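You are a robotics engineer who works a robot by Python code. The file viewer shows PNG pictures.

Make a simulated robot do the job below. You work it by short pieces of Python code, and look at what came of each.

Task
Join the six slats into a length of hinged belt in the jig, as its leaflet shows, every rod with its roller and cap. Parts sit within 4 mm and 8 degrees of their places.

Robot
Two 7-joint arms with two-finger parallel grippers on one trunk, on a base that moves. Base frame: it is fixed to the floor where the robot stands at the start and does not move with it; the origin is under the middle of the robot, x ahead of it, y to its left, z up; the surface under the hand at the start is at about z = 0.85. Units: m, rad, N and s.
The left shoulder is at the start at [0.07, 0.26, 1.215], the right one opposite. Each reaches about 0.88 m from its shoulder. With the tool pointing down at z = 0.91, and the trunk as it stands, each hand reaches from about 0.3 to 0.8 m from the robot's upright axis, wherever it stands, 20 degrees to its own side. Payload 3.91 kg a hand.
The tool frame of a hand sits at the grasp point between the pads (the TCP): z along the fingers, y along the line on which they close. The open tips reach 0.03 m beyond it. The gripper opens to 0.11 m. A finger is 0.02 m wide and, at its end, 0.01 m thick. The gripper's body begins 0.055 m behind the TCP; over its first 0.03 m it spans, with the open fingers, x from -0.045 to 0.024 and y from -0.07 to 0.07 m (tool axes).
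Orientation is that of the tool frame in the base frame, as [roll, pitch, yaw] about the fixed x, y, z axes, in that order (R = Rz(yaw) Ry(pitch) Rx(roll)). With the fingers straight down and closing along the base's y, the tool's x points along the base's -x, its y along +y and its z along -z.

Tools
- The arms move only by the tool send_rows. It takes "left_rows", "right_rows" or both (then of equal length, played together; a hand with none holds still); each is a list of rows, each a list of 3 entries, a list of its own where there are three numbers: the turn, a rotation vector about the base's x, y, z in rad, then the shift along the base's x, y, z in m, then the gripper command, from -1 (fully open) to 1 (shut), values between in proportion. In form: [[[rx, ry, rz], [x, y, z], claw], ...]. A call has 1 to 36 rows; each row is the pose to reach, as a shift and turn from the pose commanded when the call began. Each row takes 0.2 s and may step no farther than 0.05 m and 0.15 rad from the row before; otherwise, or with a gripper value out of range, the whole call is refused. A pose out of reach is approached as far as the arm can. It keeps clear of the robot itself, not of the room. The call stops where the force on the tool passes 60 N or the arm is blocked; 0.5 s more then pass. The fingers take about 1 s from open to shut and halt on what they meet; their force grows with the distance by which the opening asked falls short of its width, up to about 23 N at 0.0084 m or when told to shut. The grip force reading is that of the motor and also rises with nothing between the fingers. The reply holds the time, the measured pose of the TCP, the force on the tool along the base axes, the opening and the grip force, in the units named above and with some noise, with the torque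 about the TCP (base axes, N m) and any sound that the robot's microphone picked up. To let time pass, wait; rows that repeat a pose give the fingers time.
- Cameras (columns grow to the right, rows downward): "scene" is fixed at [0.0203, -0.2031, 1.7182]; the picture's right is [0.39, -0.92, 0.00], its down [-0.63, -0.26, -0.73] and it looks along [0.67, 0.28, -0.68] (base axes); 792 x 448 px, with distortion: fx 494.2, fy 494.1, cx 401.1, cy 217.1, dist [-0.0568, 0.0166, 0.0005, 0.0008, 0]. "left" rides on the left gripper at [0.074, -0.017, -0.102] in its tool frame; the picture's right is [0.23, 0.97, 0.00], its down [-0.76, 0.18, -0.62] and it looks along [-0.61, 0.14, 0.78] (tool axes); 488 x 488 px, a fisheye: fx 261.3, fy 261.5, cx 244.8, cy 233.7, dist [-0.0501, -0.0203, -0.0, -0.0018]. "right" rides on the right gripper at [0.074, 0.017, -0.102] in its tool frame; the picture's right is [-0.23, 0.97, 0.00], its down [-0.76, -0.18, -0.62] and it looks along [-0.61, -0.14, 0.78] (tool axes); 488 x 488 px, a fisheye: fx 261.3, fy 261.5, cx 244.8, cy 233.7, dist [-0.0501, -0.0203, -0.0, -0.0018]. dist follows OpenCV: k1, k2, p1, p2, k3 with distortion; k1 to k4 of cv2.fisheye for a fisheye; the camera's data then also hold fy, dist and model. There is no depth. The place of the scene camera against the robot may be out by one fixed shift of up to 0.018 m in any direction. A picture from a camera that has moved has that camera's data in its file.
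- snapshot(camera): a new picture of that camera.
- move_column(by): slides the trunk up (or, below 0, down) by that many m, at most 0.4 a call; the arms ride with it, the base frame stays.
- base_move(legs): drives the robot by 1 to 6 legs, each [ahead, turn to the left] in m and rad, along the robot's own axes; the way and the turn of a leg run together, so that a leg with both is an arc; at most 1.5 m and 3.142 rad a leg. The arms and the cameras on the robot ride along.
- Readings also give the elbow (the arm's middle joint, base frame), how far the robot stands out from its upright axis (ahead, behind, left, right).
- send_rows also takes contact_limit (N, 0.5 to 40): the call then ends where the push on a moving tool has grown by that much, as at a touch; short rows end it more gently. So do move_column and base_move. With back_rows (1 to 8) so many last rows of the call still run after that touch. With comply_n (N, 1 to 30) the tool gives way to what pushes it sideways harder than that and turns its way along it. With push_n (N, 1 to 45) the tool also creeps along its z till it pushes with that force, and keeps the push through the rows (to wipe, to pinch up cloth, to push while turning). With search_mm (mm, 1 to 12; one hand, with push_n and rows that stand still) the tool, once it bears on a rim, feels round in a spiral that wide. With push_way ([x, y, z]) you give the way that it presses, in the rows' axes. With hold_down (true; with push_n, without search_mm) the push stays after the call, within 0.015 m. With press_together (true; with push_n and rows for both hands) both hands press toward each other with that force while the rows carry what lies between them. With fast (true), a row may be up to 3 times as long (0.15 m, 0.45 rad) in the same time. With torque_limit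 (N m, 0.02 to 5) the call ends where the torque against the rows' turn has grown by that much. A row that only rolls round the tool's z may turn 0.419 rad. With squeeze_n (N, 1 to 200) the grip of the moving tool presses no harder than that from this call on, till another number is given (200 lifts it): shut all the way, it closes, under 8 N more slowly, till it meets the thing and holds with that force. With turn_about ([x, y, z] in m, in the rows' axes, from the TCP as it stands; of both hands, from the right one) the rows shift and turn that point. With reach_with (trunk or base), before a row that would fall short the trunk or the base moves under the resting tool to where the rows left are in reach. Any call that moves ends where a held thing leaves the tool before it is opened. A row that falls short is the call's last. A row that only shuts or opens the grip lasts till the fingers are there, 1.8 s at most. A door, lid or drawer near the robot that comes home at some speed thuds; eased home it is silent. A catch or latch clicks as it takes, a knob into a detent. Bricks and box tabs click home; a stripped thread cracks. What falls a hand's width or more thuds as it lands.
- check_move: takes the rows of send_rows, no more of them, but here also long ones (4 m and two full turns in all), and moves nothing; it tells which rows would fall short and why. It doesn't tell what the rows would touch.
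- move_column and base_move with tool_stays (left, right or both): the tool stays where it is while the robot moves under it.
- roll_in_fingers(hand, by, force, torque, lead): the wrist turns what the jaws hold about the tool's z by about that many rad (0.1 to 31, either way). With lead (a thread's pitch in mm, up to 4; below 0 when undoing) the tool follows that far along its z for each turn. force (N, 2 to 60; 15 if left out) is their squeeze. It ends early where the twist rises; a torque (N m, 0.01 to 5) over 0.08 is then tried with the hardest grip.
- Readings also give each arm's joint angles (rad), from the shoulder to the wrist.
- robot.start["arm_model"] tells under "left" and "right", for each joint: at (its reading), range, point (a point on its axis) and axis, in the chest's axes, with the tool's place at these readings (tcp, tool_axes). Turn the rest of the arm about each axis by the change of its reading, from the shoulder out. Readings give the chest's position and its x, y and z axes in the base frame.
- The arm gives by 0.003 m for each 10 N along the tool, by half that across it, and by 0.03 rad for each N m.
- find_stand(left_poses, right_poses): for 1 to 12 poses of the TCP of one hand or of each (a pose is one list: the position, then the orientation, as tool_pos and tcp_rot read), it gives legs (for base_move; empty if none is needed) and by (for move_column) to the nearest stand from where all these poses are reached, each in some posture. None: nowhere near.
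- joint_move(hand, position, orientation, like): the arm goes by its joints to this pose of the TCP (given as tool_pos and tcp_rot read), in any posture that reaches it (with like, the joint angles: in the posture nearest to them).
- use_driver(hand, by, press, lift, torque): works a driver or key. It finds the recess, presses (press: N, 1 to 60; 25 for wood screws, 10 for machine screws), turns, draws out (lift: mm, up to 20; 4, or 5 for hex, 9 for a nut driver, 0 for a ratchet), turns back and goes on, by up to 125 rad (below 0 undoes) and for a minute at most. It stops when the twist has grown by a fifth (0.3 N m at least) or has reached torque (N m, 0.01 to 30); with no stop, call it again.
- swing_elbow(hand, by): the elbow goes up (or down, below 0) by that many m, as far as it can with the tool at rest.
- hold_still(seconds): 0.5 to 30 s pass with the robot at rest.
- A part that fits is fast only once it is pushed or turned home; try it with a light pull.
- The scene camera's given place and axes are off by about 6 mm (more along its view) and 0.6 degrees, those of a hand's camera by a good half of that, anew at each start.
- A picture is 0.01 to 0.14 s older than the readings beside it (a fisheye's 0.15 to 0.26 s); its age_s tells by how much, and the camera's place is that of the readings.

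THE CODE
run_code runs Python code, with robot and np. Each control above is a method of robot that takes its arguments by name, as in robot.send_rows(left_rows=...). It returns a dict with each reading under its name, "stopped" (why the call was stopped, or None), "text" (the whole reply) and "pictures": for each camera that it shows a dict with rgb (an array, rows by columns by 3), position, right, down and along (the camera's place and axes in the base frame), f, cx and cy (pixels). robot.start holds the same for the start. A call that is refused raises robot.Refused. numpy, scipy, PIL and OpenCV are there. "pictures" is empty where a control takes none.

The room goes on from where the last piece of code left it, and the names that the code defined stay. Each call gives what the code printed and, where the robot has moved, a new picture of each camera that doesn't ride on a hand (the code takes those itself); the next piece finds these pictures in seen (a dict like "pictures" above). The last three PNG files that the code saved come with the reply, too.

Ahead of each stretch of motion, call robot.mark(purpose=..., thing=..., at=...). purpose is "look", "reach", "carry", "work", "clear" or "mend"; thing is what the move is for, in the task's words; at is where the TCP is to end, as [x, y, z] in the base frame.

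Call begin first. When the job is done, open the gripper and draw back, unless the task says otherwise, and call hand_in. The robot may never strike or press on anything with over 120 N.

Request:
begin()

```text
The code runs in /workdir/runs/start0.
clock: 0.0
left_tool_pos: [0.5526, 0.3077, 1.1759]
left_tcp_rot: [3.141, 0.001, -3.14]
left_contact_force: [-0.4, 0.1, 0.0]
left_wrist_torque: [0.0, 0.01, 0.03]
left_grip_width: 0.1099
left_finger_force: 0.0
left_joint angles: [2.3, 0.513, -2.14, 1.508, -1.461, 0.628, 2.417]
left_elbow: [0.3354, 0.425, 1.4326]
right_tool_pos: [0.5225, -0.2158, 1.2228]
right_tcp_rot: [-3.141, -0.001, -3.141]
right_contact_force: [1.1, -0.2, -0.3]
right_wrist_torque: [0.0, 0.01, 0.0]
right_grip_width: 0.11
right_finger_force: 0.1
right_joint angles: [2.382, 0.375, -2.035, 1.587, -1.459, 0.738, 2.644]
right_elbow: [0.329, -0.374, 1.4666]
trunk travel left (down, up): [-0.725, 0.215]
robot x, y, heading: [0.0013, 0.0006, -0.003]
stands out: [0.608, 0.284, 0.506, 0.452]
chest position: [-0.0007, 0.0004, 1.2146]
chest axes: [[1.0, 0.0, -0.0002], [0.0, 1.0, 0.0], [0.0002, 0.0, 1.0]]
at 0 s; pictures: scene
```

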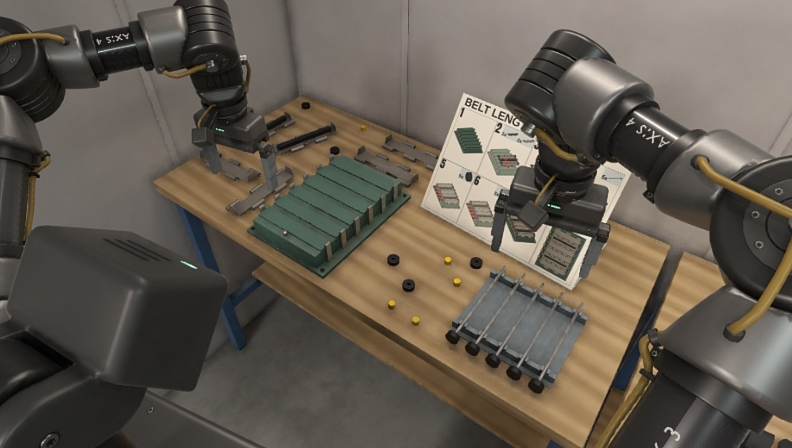

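```python
from PIL import Image
import cv2, os
print(robot.start.keys())
print(robot.start['text'])
P={}
for c in ['scene','left','right']:
    r=robot.snapshot(camera=c)
    p=r['pictures'][c]; P[c]=p
    print(c,{k:(v if k!='rgb' else v.shape) for k,v in p.items()})
    im=Image.fromarray(p['rgb']); im=im.resize((im.width*2,im.height*2),Image.LANCZOS); im.save(f'{c}0.png')
print(r['text'])
print(robot.start['arm_model'])
print(os.listdir('.'))
```

```text
dict_keys(['stopped', 'text', 'clock', 'left_tool_pos', 'left_tcp_rot', 'left_contact_force', 'left_wrist_torque', 'left_grip_width', 'left_finger_force', 'left_joint angles', 'left_elbow', 'right_tool_pos', 'right_tcp_rot', 'right_contact_force', 'right_wrist_torque', 'right_grip_width', 'right_finger_force', 'right_joint angles', 'right_elbow', 'trunk travel left (down, up)', 'robot x, y, heading', 'stands out', 'chest position', 'chest axes', 'pictures', 'arm_model'])
clock: 0.0
left_tool_pos: [0.5526, 0.3077, 1.1759]
left_tcp_rot: [3.141, 0.001, -3.14]
left_contact_force: [-0.4, 0.1, 0.0]
left_wrist_torque: [0.0, 0.01, 0.03]
left_grip_width: 0.1099
left_finger_force: 0.0
left_joint angles: [2.3, 0.513, -2.14, 1.508, -1.461, 0.628, 2.417]
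left_elbow: [0.3354, 0.425, 1.4326]
right_tool_pos: [0.5225, -0.2158, 1.2228]
right_tcp_rot: [-3.141, -0.001, -3.141]
right_contact_force: [1.1, -0.2, -0.3]
right_wrist_torque: [0.0, 0.01, 0.0]
right_grip_width: 0.11
right_finger_force: 0.1
right_joint angles: [2.382, 0.375, -2.035, 1.587, -1.459, 0.738, 2.644]
right_elbow: [0.329, -0.374, 1.4666]
trunk travel left (down, up): [-0.725, 0.215]
robot x, y, heading: [0.0013, 0.0006, -0.003]
stands out: [0.608, 0.284, 0.506, 0.452]
chest position: [-0.0007, 0.0004, 1.2146]
chest axes: [[1.0, 0.0, -0.0002], [0.0, 1.0, 0.0], [0.0002, 0.0, 1.0]]
scene {'position': array([ 0.0203, -0.2031,  1.7182]), 'right': array([ 0.3863, -0.9224,  0.    ]), 'down': array([-0.6317, -0.2646, -0.7287]), 'along': array([ 0.6721,  0.2815, -0.6849]), 'f': 494.2, 'cx': 401.1, 'cy': 217.1, 'fy': 494.1, 'dist': array([-0.0568,  0.0166,  0.0005,  0.0008,  0.    ]), 'model': 'radial', 'age_s': 0.042, 'rgb': (448, 792, 3)}
left {'position': array([0.4794, 0.2895, 1.2769]), 'right': array([-0.2274,  0.9738,  0.0016]), 'down': array([0.7619, 0.1769, 0.623 ]), 'along': array([ 0.6064,  0.143 , -0.7821]), 'f': 261.3, 'cx': 244.8, 'cy': 233.7, 'fy': 261.5, 'dist': array([-0.0501, -0.0203, -0.    , -0.0018]), 'model': 'fisheye', 'age_s': 0.215, 'rgb': (488, 488, 3)}
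right {'position': array([ 0.4473, -0.1976,  1.3243]), 'right': array([0.2283, 0.9736, 0.0013]), 'down': array([ 0.7605, -0.1791,  0.6243]), 'along': array([ 0.608 , -0.1415, -0.7812]), 'f': 261.3, 'cx': 244.8, 'cy': 233.7, 'fy': 261.5, 'dist': array([-0.0501, -0.0203, -0.    , -0.0018]), 'model': 'fisheye', 'age_s': 0.202, 'rgb': (488, 488, 3)}
taken
{'left': {'at': [2.30069, 0.51313, -2.14012, 1.50814, -1.45997, 0.62814, 2.41763], 'range': [[-1.15192, 2.96706], [-0.40143, 2.56563], [-2.56563, 2.56563], [0.03491, 2.51327], [-1.46608, 1.46608], [-2.00713, 2.00713], [-3.00197, 3.00197]], 'point': [[0.0698, 0.1877, 0.0001], [0.0698, 0.2601, 0.0001], [0.1435, 0.3158, 0.0661], [0.3361, 0.4231, 0.2161], [0.5189, 0.2769, 0.2136], [0.5531, 0.3071, 0.1509], [0.5531, 0.3071, 0.0959]], 'axis': [[0.0, -1.0, 0.0], [-0.667, 0.0, 0.7451], [-0.6491, -0.4909, -0.5811], [0.3646, 0.4696, -0.804], [-0.6061, -0.5358, -0.5878], [-0.6622, 0.7493, -0.0002], [-0.0003, 0.0, 1.0]], 'slides': [False, False, False, False, False, False, False], 'tcp': [0.5532, 0.3071, -0.0391], 'tool_axes': [[-1.0, 0.0001, -0.0003], [0.0001, 1.0, 0.0], [0.0003, 0.0, -1.0]]}, 'right': {'at': [2.38203, 0.37577, -2.0347, 1.58668, -1.45997, 0.73793, 2.64417], 'range': [[-1.15192, 2.96706], [-0.40143, 2.56563], [-2.56563, 2.56563], [0.03491, 2.51327], [-1.46608, 1.46608], [-2.00713, 2.00713], [-3.00197, 3.00197]], 'point': [[0.0698, -0.1878, 0.0001], [0.0698, -0.2602, 0.0001], [0.1425, -0.3019, 0.0767], [0.3292, -0.3733, 0.2532], [0.4747, -0.1899, 0.2553], [0.5206, -0.2148, 0.198], [0.5207, -0.2147, 0.143]], 'axis': [[0.0, -1.0, 0.0], [0.7252, 0.0, -0.6885], [0.6405, -0.3671, 0.6746], [-0.5355, 0.4162, 0.7349], [0.6492, -0.3538, 0.6734], [0.4777, 0.8785, 0.0011], [0.0012, 0.0005, -1.0]], 'slides': [False, False, False, False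, False, False, False], 'tcp': [0.5208, -0.2147, 0.008], 'tool_axes': [[-1.0, 0.0006, -0.0012], [0.0006, 1.0, 0.0005], [0.0012, 0.0005, -1.0]]}}
['now.json', '.link', 'left0.png', '.new', '.mark', '.shown', 'right0.png', 'scene0.png', 'printed.txt', 'pics']
at 0 s; pictures: scene0.png, left0.png, right0.png
```

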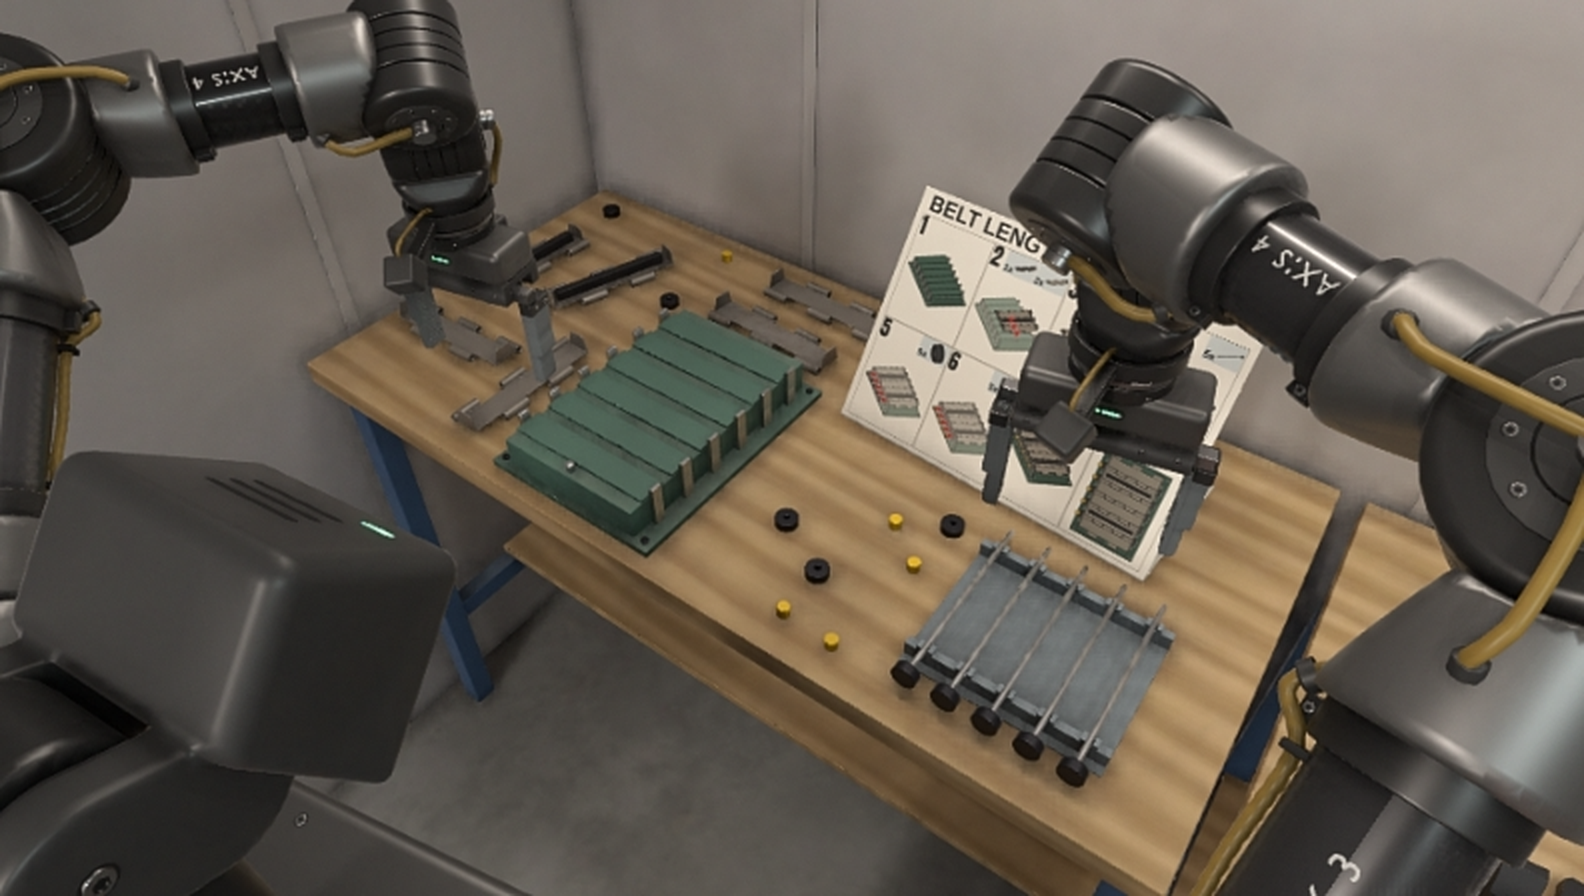

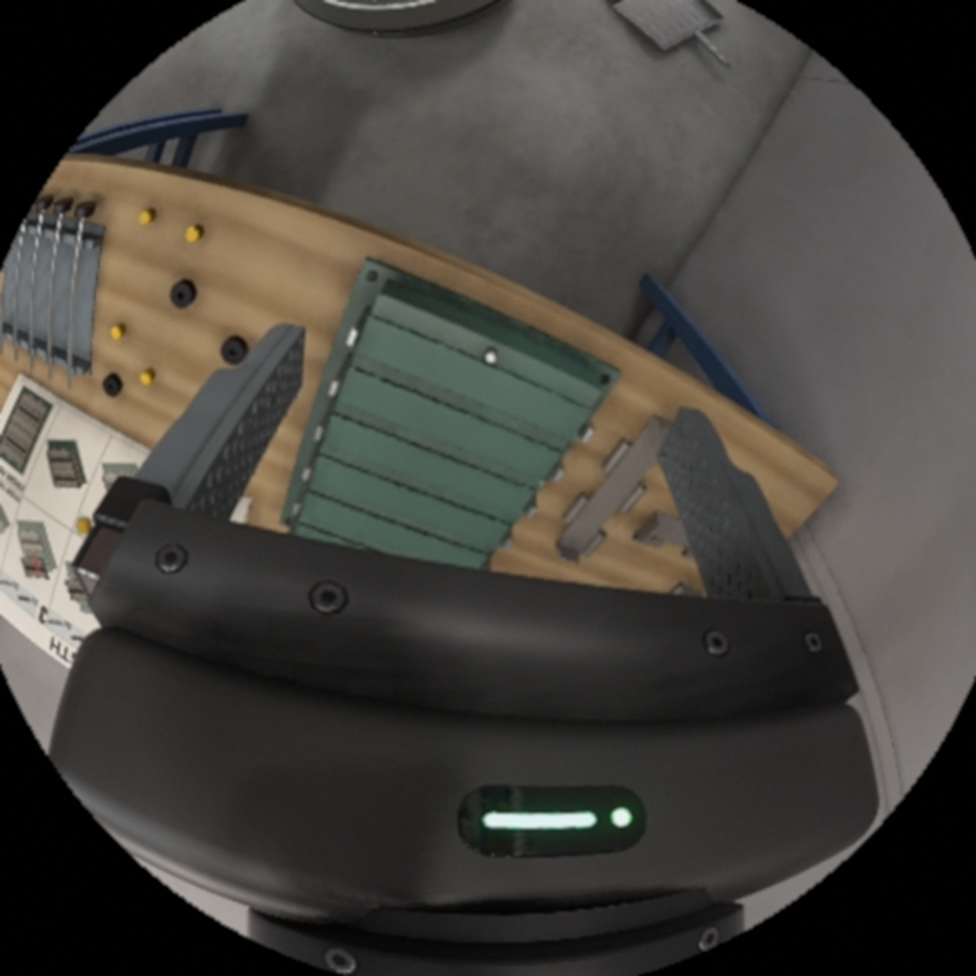

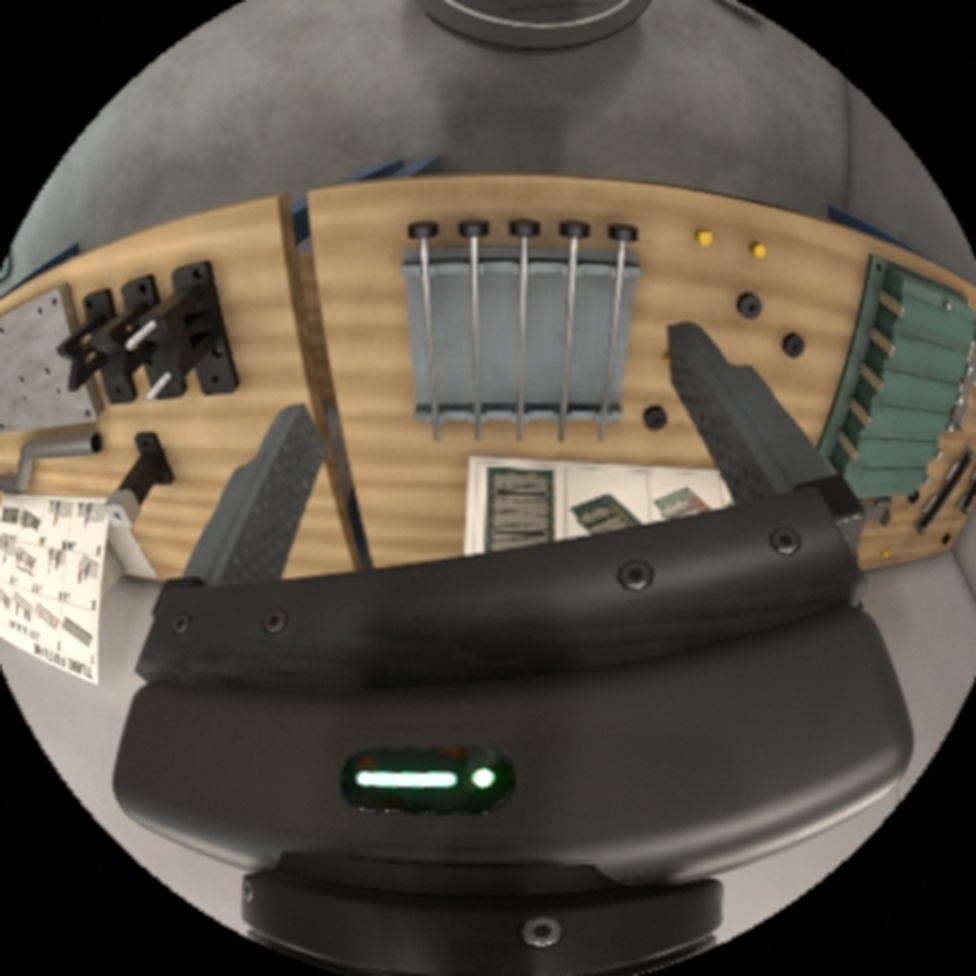

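```python
src = r'''
import numpy as np, cv2
from PIL import Image, ImageDraw
from scipy.spatial.transform import Rotation as Rot
np.set_printoptions(precision=4,suppress=True,linewidth=160)
def Rc(p): return np.stack([p['right'],p['down'],p['along']],1)
def proj(p,X):
    X=np.asarray(X,float); sh=X.shape[:-1]
    c=(X.reshape(-1,3)-p['position'])@Rc(p)
    d=p['dist']
    if p['model']=='fisheye':
        r=np.hypot(c[:,0],c[:,1])+1e-12; th=np.arctan2(r,c[:,2])
        td=th*(1+d[0]*th**2+d[1]*th**4+d[2]*th**6+d[3]*th**8)
        x=c[:,0]/r*td; y=c[:,1]/r*td
    else:
        x0=c[:,0]/c[:,2]; y0=c[:,1]/c[:,2]; r2=x0*x0+y0*y0
        k=1+d[0]*r2+d[1]*r2*r2+d[4]*r2**3
        x=x0*k+2*d[2]*x0*y0+d[3]*(r2+2*x0*x0); y=y0*k+d[2]*(r2+2*y0*y0)+2*d[3]*x0*y0
    return np.stack([x*p['f']+p['cx'],y*p['fy']+p['cy']],-1).reshape(sh+(2,))
def ray(p,uv):
    uv=np.asarray(uv,float); sh=uv.shape[:-1]; uv=uv.reshape(-1,2)
    x=(uv[:,0]-p['cx'])/p['f']; y=(uv[:,1]-p['cy'])/p['fy']; d=p['dist']
    if p['model']=='fisheye':
        td=np.hypot(x,y)+1e-12; th=td.copy()
        for i in range(30):
            th=td/(1+d[0]*th**2+d[1]*th**4+d[2]*th**6+d[3]*th**8)
        c=np.stack([x/td*np.sin(th),y/td*np.sin(th),np.cos(th)],-1)
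    else:
        x0,y0=x.copy(),y.copy()
        for i in range(30):
            r2=x0*x0+y0*y0; k=1+d[0]*r2+d[1]*r2*r2+d[4]*r2**3
            x0,y0=(x-2*d[2]*x0*y0-d[3]*(r2+2*x0*x0))/k,(y-d[2]*(r2+2*y0*y0)-2*d[3]*x0*y0)/k
        c=np.stack([x0,y0,np.ones_like(x0)],-1); c/=np.linalg.norm(c,axis=1,keepdims=True)
    return (c@Rc(p).T).reshape(sh+(3,))
def onz(p,uv,z):
    r=ray(p,uv); t=(z-p['position'][2])/r[...,2]
    return p['position']+r*t[...,None]
def tri(obs):
    A=np.zeros((3,3)); b=np.zeros(3)
    for p,uv in obs:
        r=ray(p,uv); M=np.eye(3)-np.outer(r,r); A+=M; b+=M@p['position']
    X=np.linalg.solve(A,b)
    return X,[float(np.linalg.norm(proj(p,X)-np.array(uv))) for p,uv in obs]
def warp(p,X):
    uv=proj(p,X).astype(np.float32)
    return cv2.remap(np.asarray(p['rgb'],np.float32),uv[...,0],uv[...,1],cv2.INTER_CUBIC).clip(0,255).astype(np.uint8)
def ortho(p,z,xr,yr,res=0.0005,grid=0.02,gain=1.0):
    # up = +x, right = -y
    xs=np.arange(xr[1],xr[0],-res); ys=np.arange(yr[1],yr[0],-res)
    X=np.stack(np.broadcast_arrays(xs[:,None],ys[None,:],z),-1)
    a=warp(p,X)
    if gain!=1: a=(255*(a/255.)**(1/gain)).astype(np.uint8)
    im=Image.fromarray(a); d=ImageDraw.Draw(im)
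    if grid:
        gx=np.arange(np.ceil(xr[0]/grid)*grid,xr[1],grid); gy=np.arange(np.ceil(yr[0]/grid)*grid,yr[1],grid)
        for x in gx:
            v=(xr[1]-x)/res; d.text((1,v-5),'%.3f'%x,fill=(255,255,0))
            for y in gy:
                u=(yr[1]-y)/res; d.line([u-2,v,u+2,v],fill=(0,255,255)); d.line([u,v-2,u,v+2],fill=(0,255,255))
        for y in gy:
            u=(yr[1]-y)/res; d.text((u-14,1),'%.3f'%y,fill=(255,255,0))
    return im
def crop(p,box,s=4,grid=10,gain=1.0):
    a=np.asarray(p['rgb'],np.float32)
    us=box[0]+(np.arange((box[2]-box[0])*s))/s; vs=box[1]+(np.arange((box[3]-box[1])*s))/s
    U,V=np.meshgrid(us,vs)
    a=cv2.remap(a,U.astype(np.float32),V.astype(np.float32),cv2.INTER_CUBIC).clip(0,255)
    a=255*(a/255.)**(1/gain)
    im=Image.fromarray(a.astype(np.uint8)); d=ImageDraw.Draw(im)
    if grid:
        for u in range(int(np.ceil(box[0]/grid)*grid),box[2],grid):
            d.line([(u-box[0])*s,0,(u-box[0])*s,6],fill=(255,255,0)); d.text(((u-box[0])*s-8,7),str(u),fill=(255,255,0))
        for v in range(int(np.ceil(box[1]/grid)*grid),box[3],grid):
            d.line([0,(v-box[1])*s,6,(v-box[1])*s],fill=(255,255,0)); d.text((8,(v-box[1])*s-5),str(v),fill=(255,255,0))
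    return im
def look(p,target,half,n=900,up=(0,0,1),gain=1.0):
    # virtual pinhole view from the camera to target; half = half width in m at the target
    t=np.asarray(target,float); a=t-p['position']; a/=np.linalg.norm(a)
    r=np.cross(a,up); r/=np.linalg.norm(r); dn=np.cross(a,r)
    g=np.linspace(-half,half,n)
    X=t+g[None,:,None]*r+g[:,None,None]*dn
    im=warp(p,X)
    if gain!=1: im=(255*(im/255.)**(1/gain)).astype(np.uint8)
    return Image.fromarray(im)
def snap(c,n=4):
    ps=[robot.snapshot(camera=c)['pictures'][c] for i in range(n)]
    p=dict(ps[-1]); p['rgb']=np.mean([q['rgb'] for q in ps],0).astype(np.float32)
    for k in ['position','right','down','along']: p[k]=np.mean([q[k] for q in ps],0)
    U,_,Vt=np.linalg.svd(Rc(p)); M=U@Vt; p['right'],p['down'],p['along']=M[:,0],M[:,1],M[:,2]
    return p
def hcat(ims):
    H=max(i.height for i in ims); o=Image.new('RGB',(sum(i.width for i in ims),H)); x=0
    for i in ims: o.paste(i,(x,0)); x+=i.width
    return o
def vcat(ims):
    W=max(i.width for i in ims); o=Image.new('RGB',(W,sum(i.height for i in ims))); y=0
    for i in ims: o.paste(i,(0,y)); y+=i.height
    return o
'''
open('h.py','w').write(src); exec(src)
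S0=snap('scene',8); L0=snap('left',6); R0=snap('right',6)
ortho(S0,0.85,(0.3,0.95),(-0.42,0.75),res=0.0008,grid=0.05).save('a.png')
crop(S0,(140,80,450,290),s=5,grid=20,gain=1.3).save('b.png')
crop(S0,(410,85,640,300),s=5,grid=20).save('c.png')
```

```text
at 0 s; pictures: a.png, b.png, c.png
```

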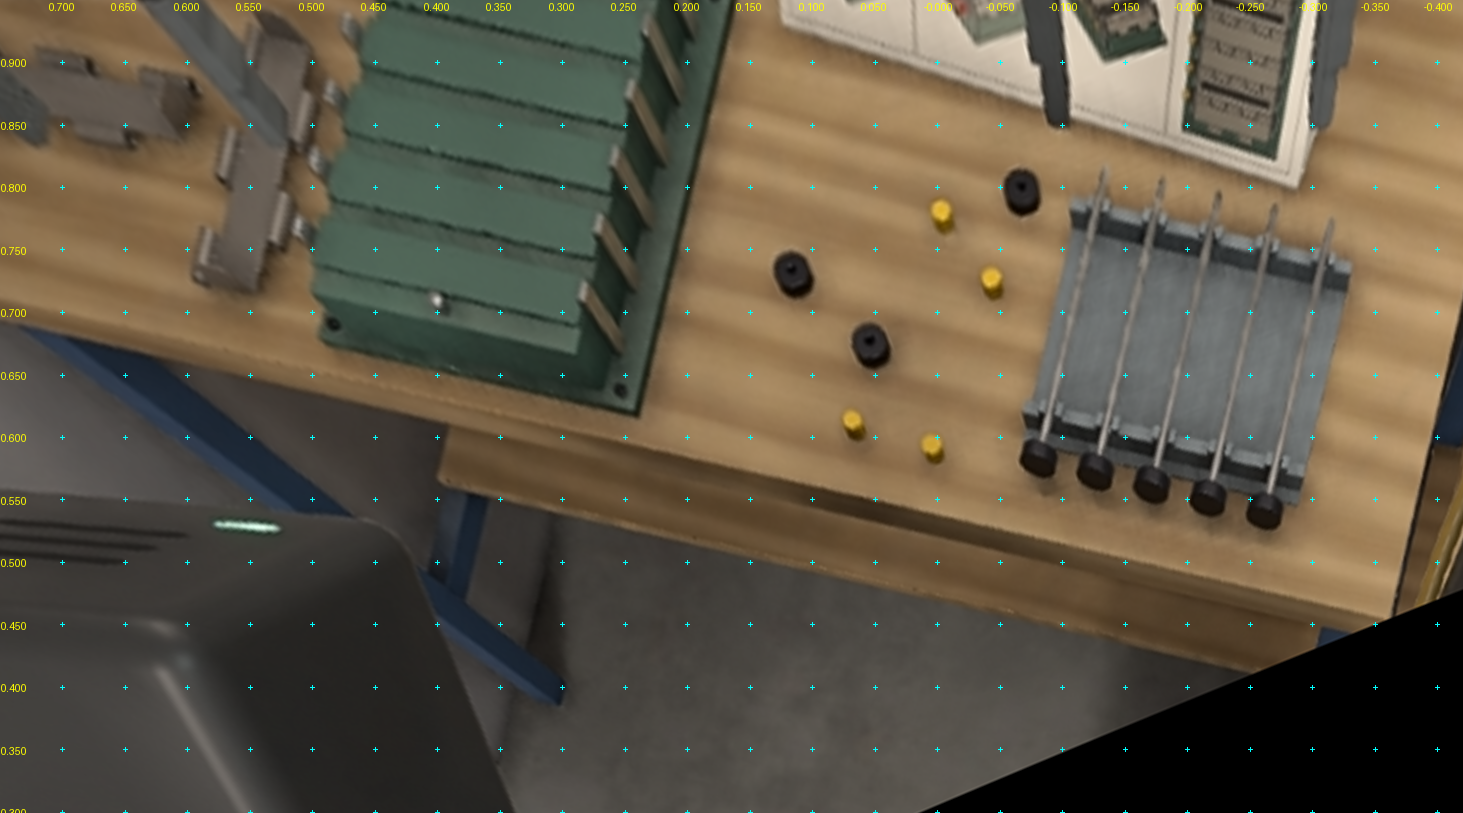

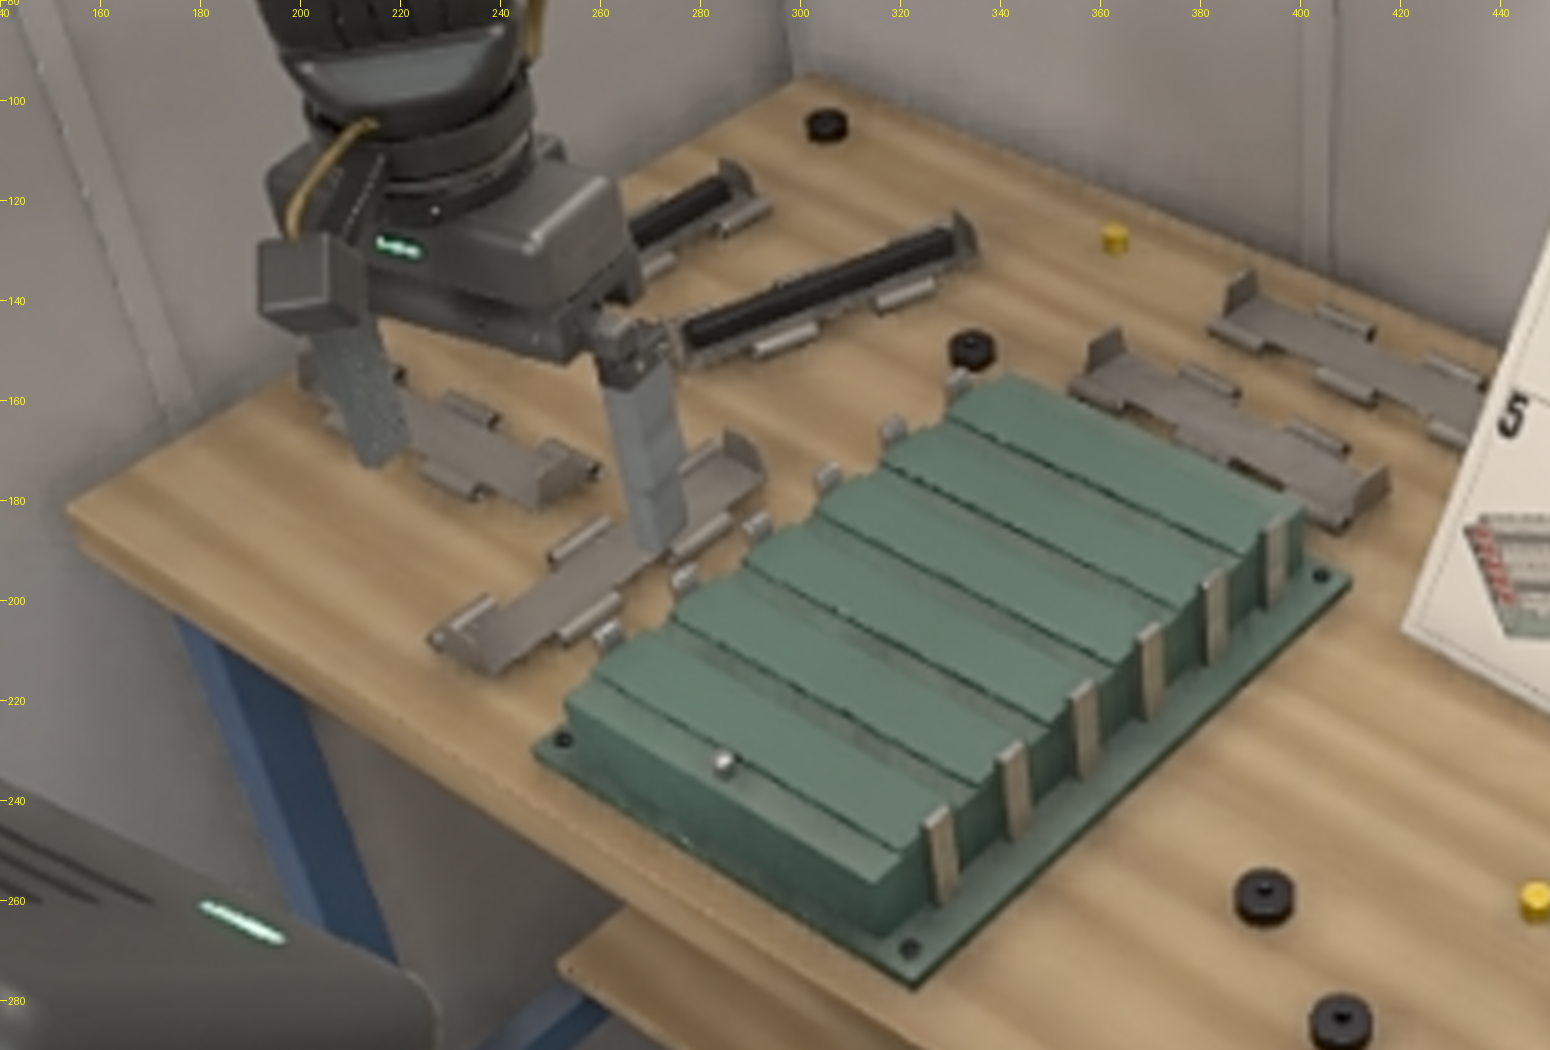

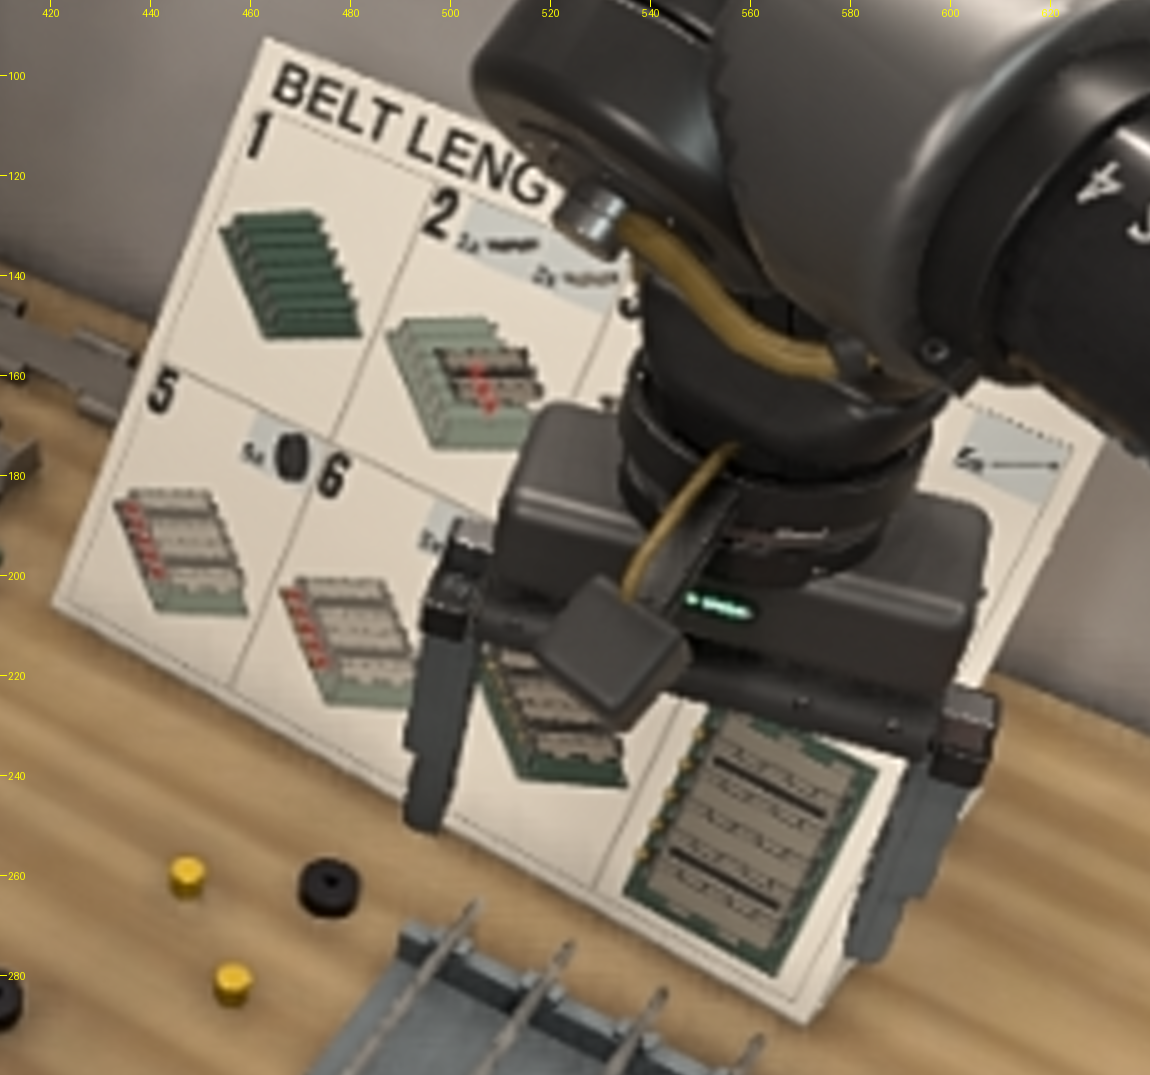

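```python
for nm,obs in {'cap1':[(S0,(391.5,304)),(L0,(96.5,116.5)),(R0,(379.5,125))],'cap2':[(S0,(415.5,320.5)),(L0,(73,107.5)),(R0,(352,118.5))],'rol':[(S0,(393,259)),(L0,(117,174.5)),(R0,(396.5,172))],'rol2':[(S0,(408.5,284.5)),(L0,(91.5,146.5)),(R0,(374,152))],'pin':[(S0,(284.8,232.3)),(L0,(245,178))],'jigc':[(S0,(322.5,276)),(L0,(183,129.5)),(R0,(435,127.5))],'jigl':[(S0,(246.5,230)),(L0,(309.5,185.5))],'tabcorner':[(S0,(153.5,181.5)),(L0,(419.5,242))]}.items():
    print(nm,tri(obs))
ortho(S0,0.85,(0.4,1.4),(-0.45,1.0),res=0.001,grid=0.05).save('a.png')
ortho(L0,0.85,(0.55,1.05),(0.1,0.85),res=0.0006,grid=0.05,gain=1.3).save('b.png')
ortho(R0,0.85,(0.4,0.95),(-0.5,0.3),res=0.0006,grid=0.05,gain=1.2).save('c.png')
```

```text
cap1 (array([0.6004, 0.0502, 0.8637]), [5.597596091873622, 1.3017223094265757, 4.601052625281785])
cap2 (array([ 0.5822, -0.0112,  0.8626]), [5.441091031790428, 0.8842714871091635, 4.886486700573463])
rol (array([0.7171, 0.0975, 0.8619]), [5.6635275836303665, 1.3757155355201824, 4.428153297745352])
rol2 (array([0.6629, 0.0371, 0.8607]), [5.6761271436931215, 0.9020146157078288, 5.007938525282038])
pin (array([0.6322, 0.3282, 0.952 ]), [1.5991947755251046, 2.5086916713483687])
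jigc (array([0.6121, 0.2209, 0.8582]), [7.26668949060955, 3.0292795807845843, 4.461243710086799])
jigl (array([0.6351, 0.4376, 0.9154]), [3.007139651023478, 4.1437817307465865])
tabcorner (array([0.7558, 0.8782, 0.82  ]), [3.234462992632709, 2.8613587546217985])
at 0 s; pictures: a.png, b.png, c.png
```

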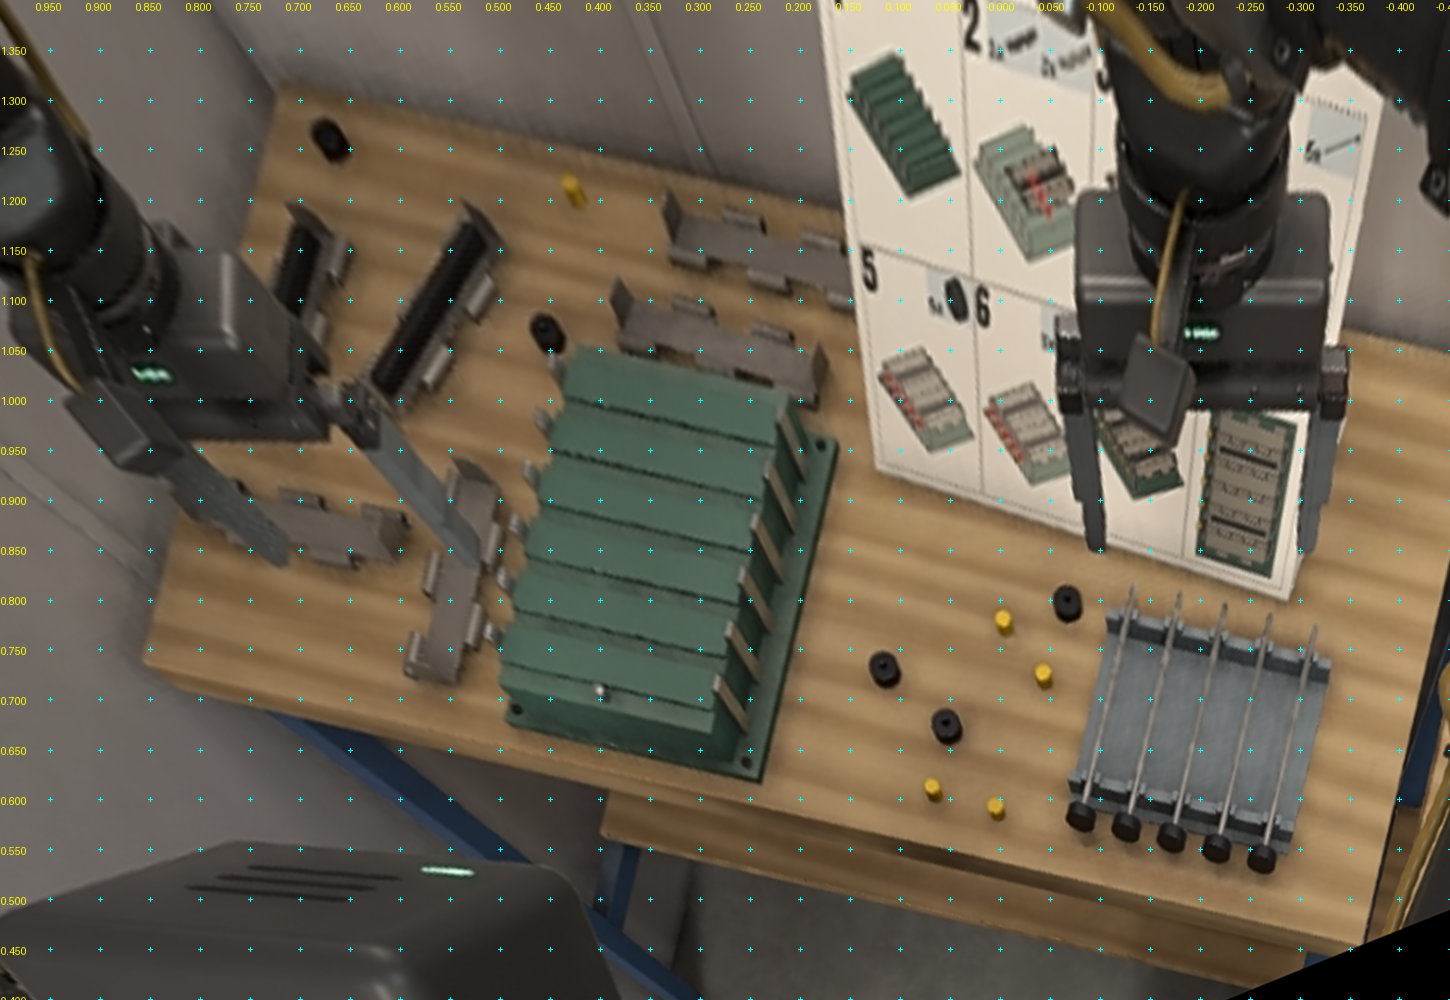

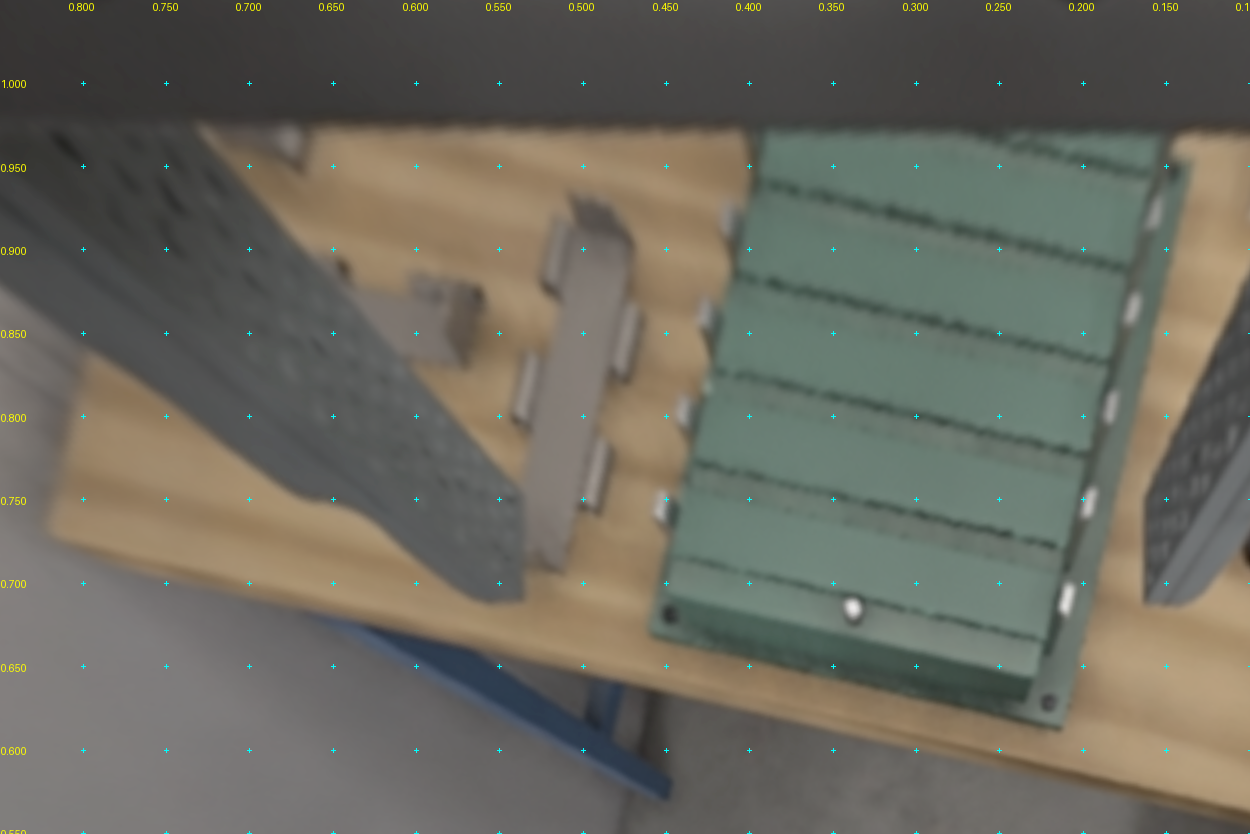

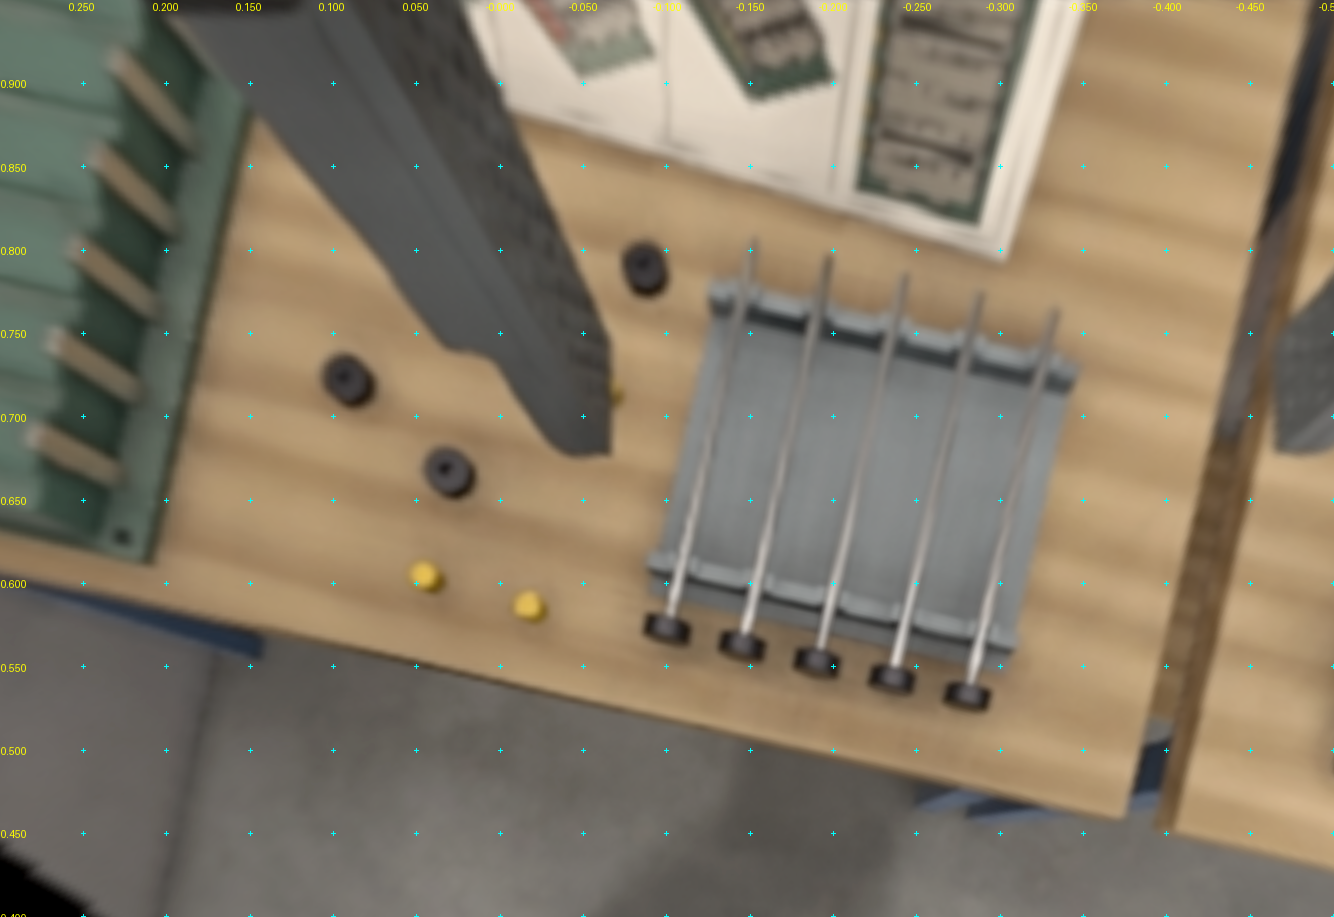

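```python
import time
ortho(L0,0.0,(-0.5,1.0),(-0.6,1.6),res=0.002,grid=0.1,gain=1.5).save('a.png')
ortho(R0,0.0,(-0.5,1.0),(-0.8,1.6),res=0.002,grid=0.1,gain=1.5).save('b.png')
crop(S0,(0,0,400,448),s=3,grid=20,gain=1.5).save('c.png')
```

```text
at 0 s; pictures: a.png, b.png, c.png
```

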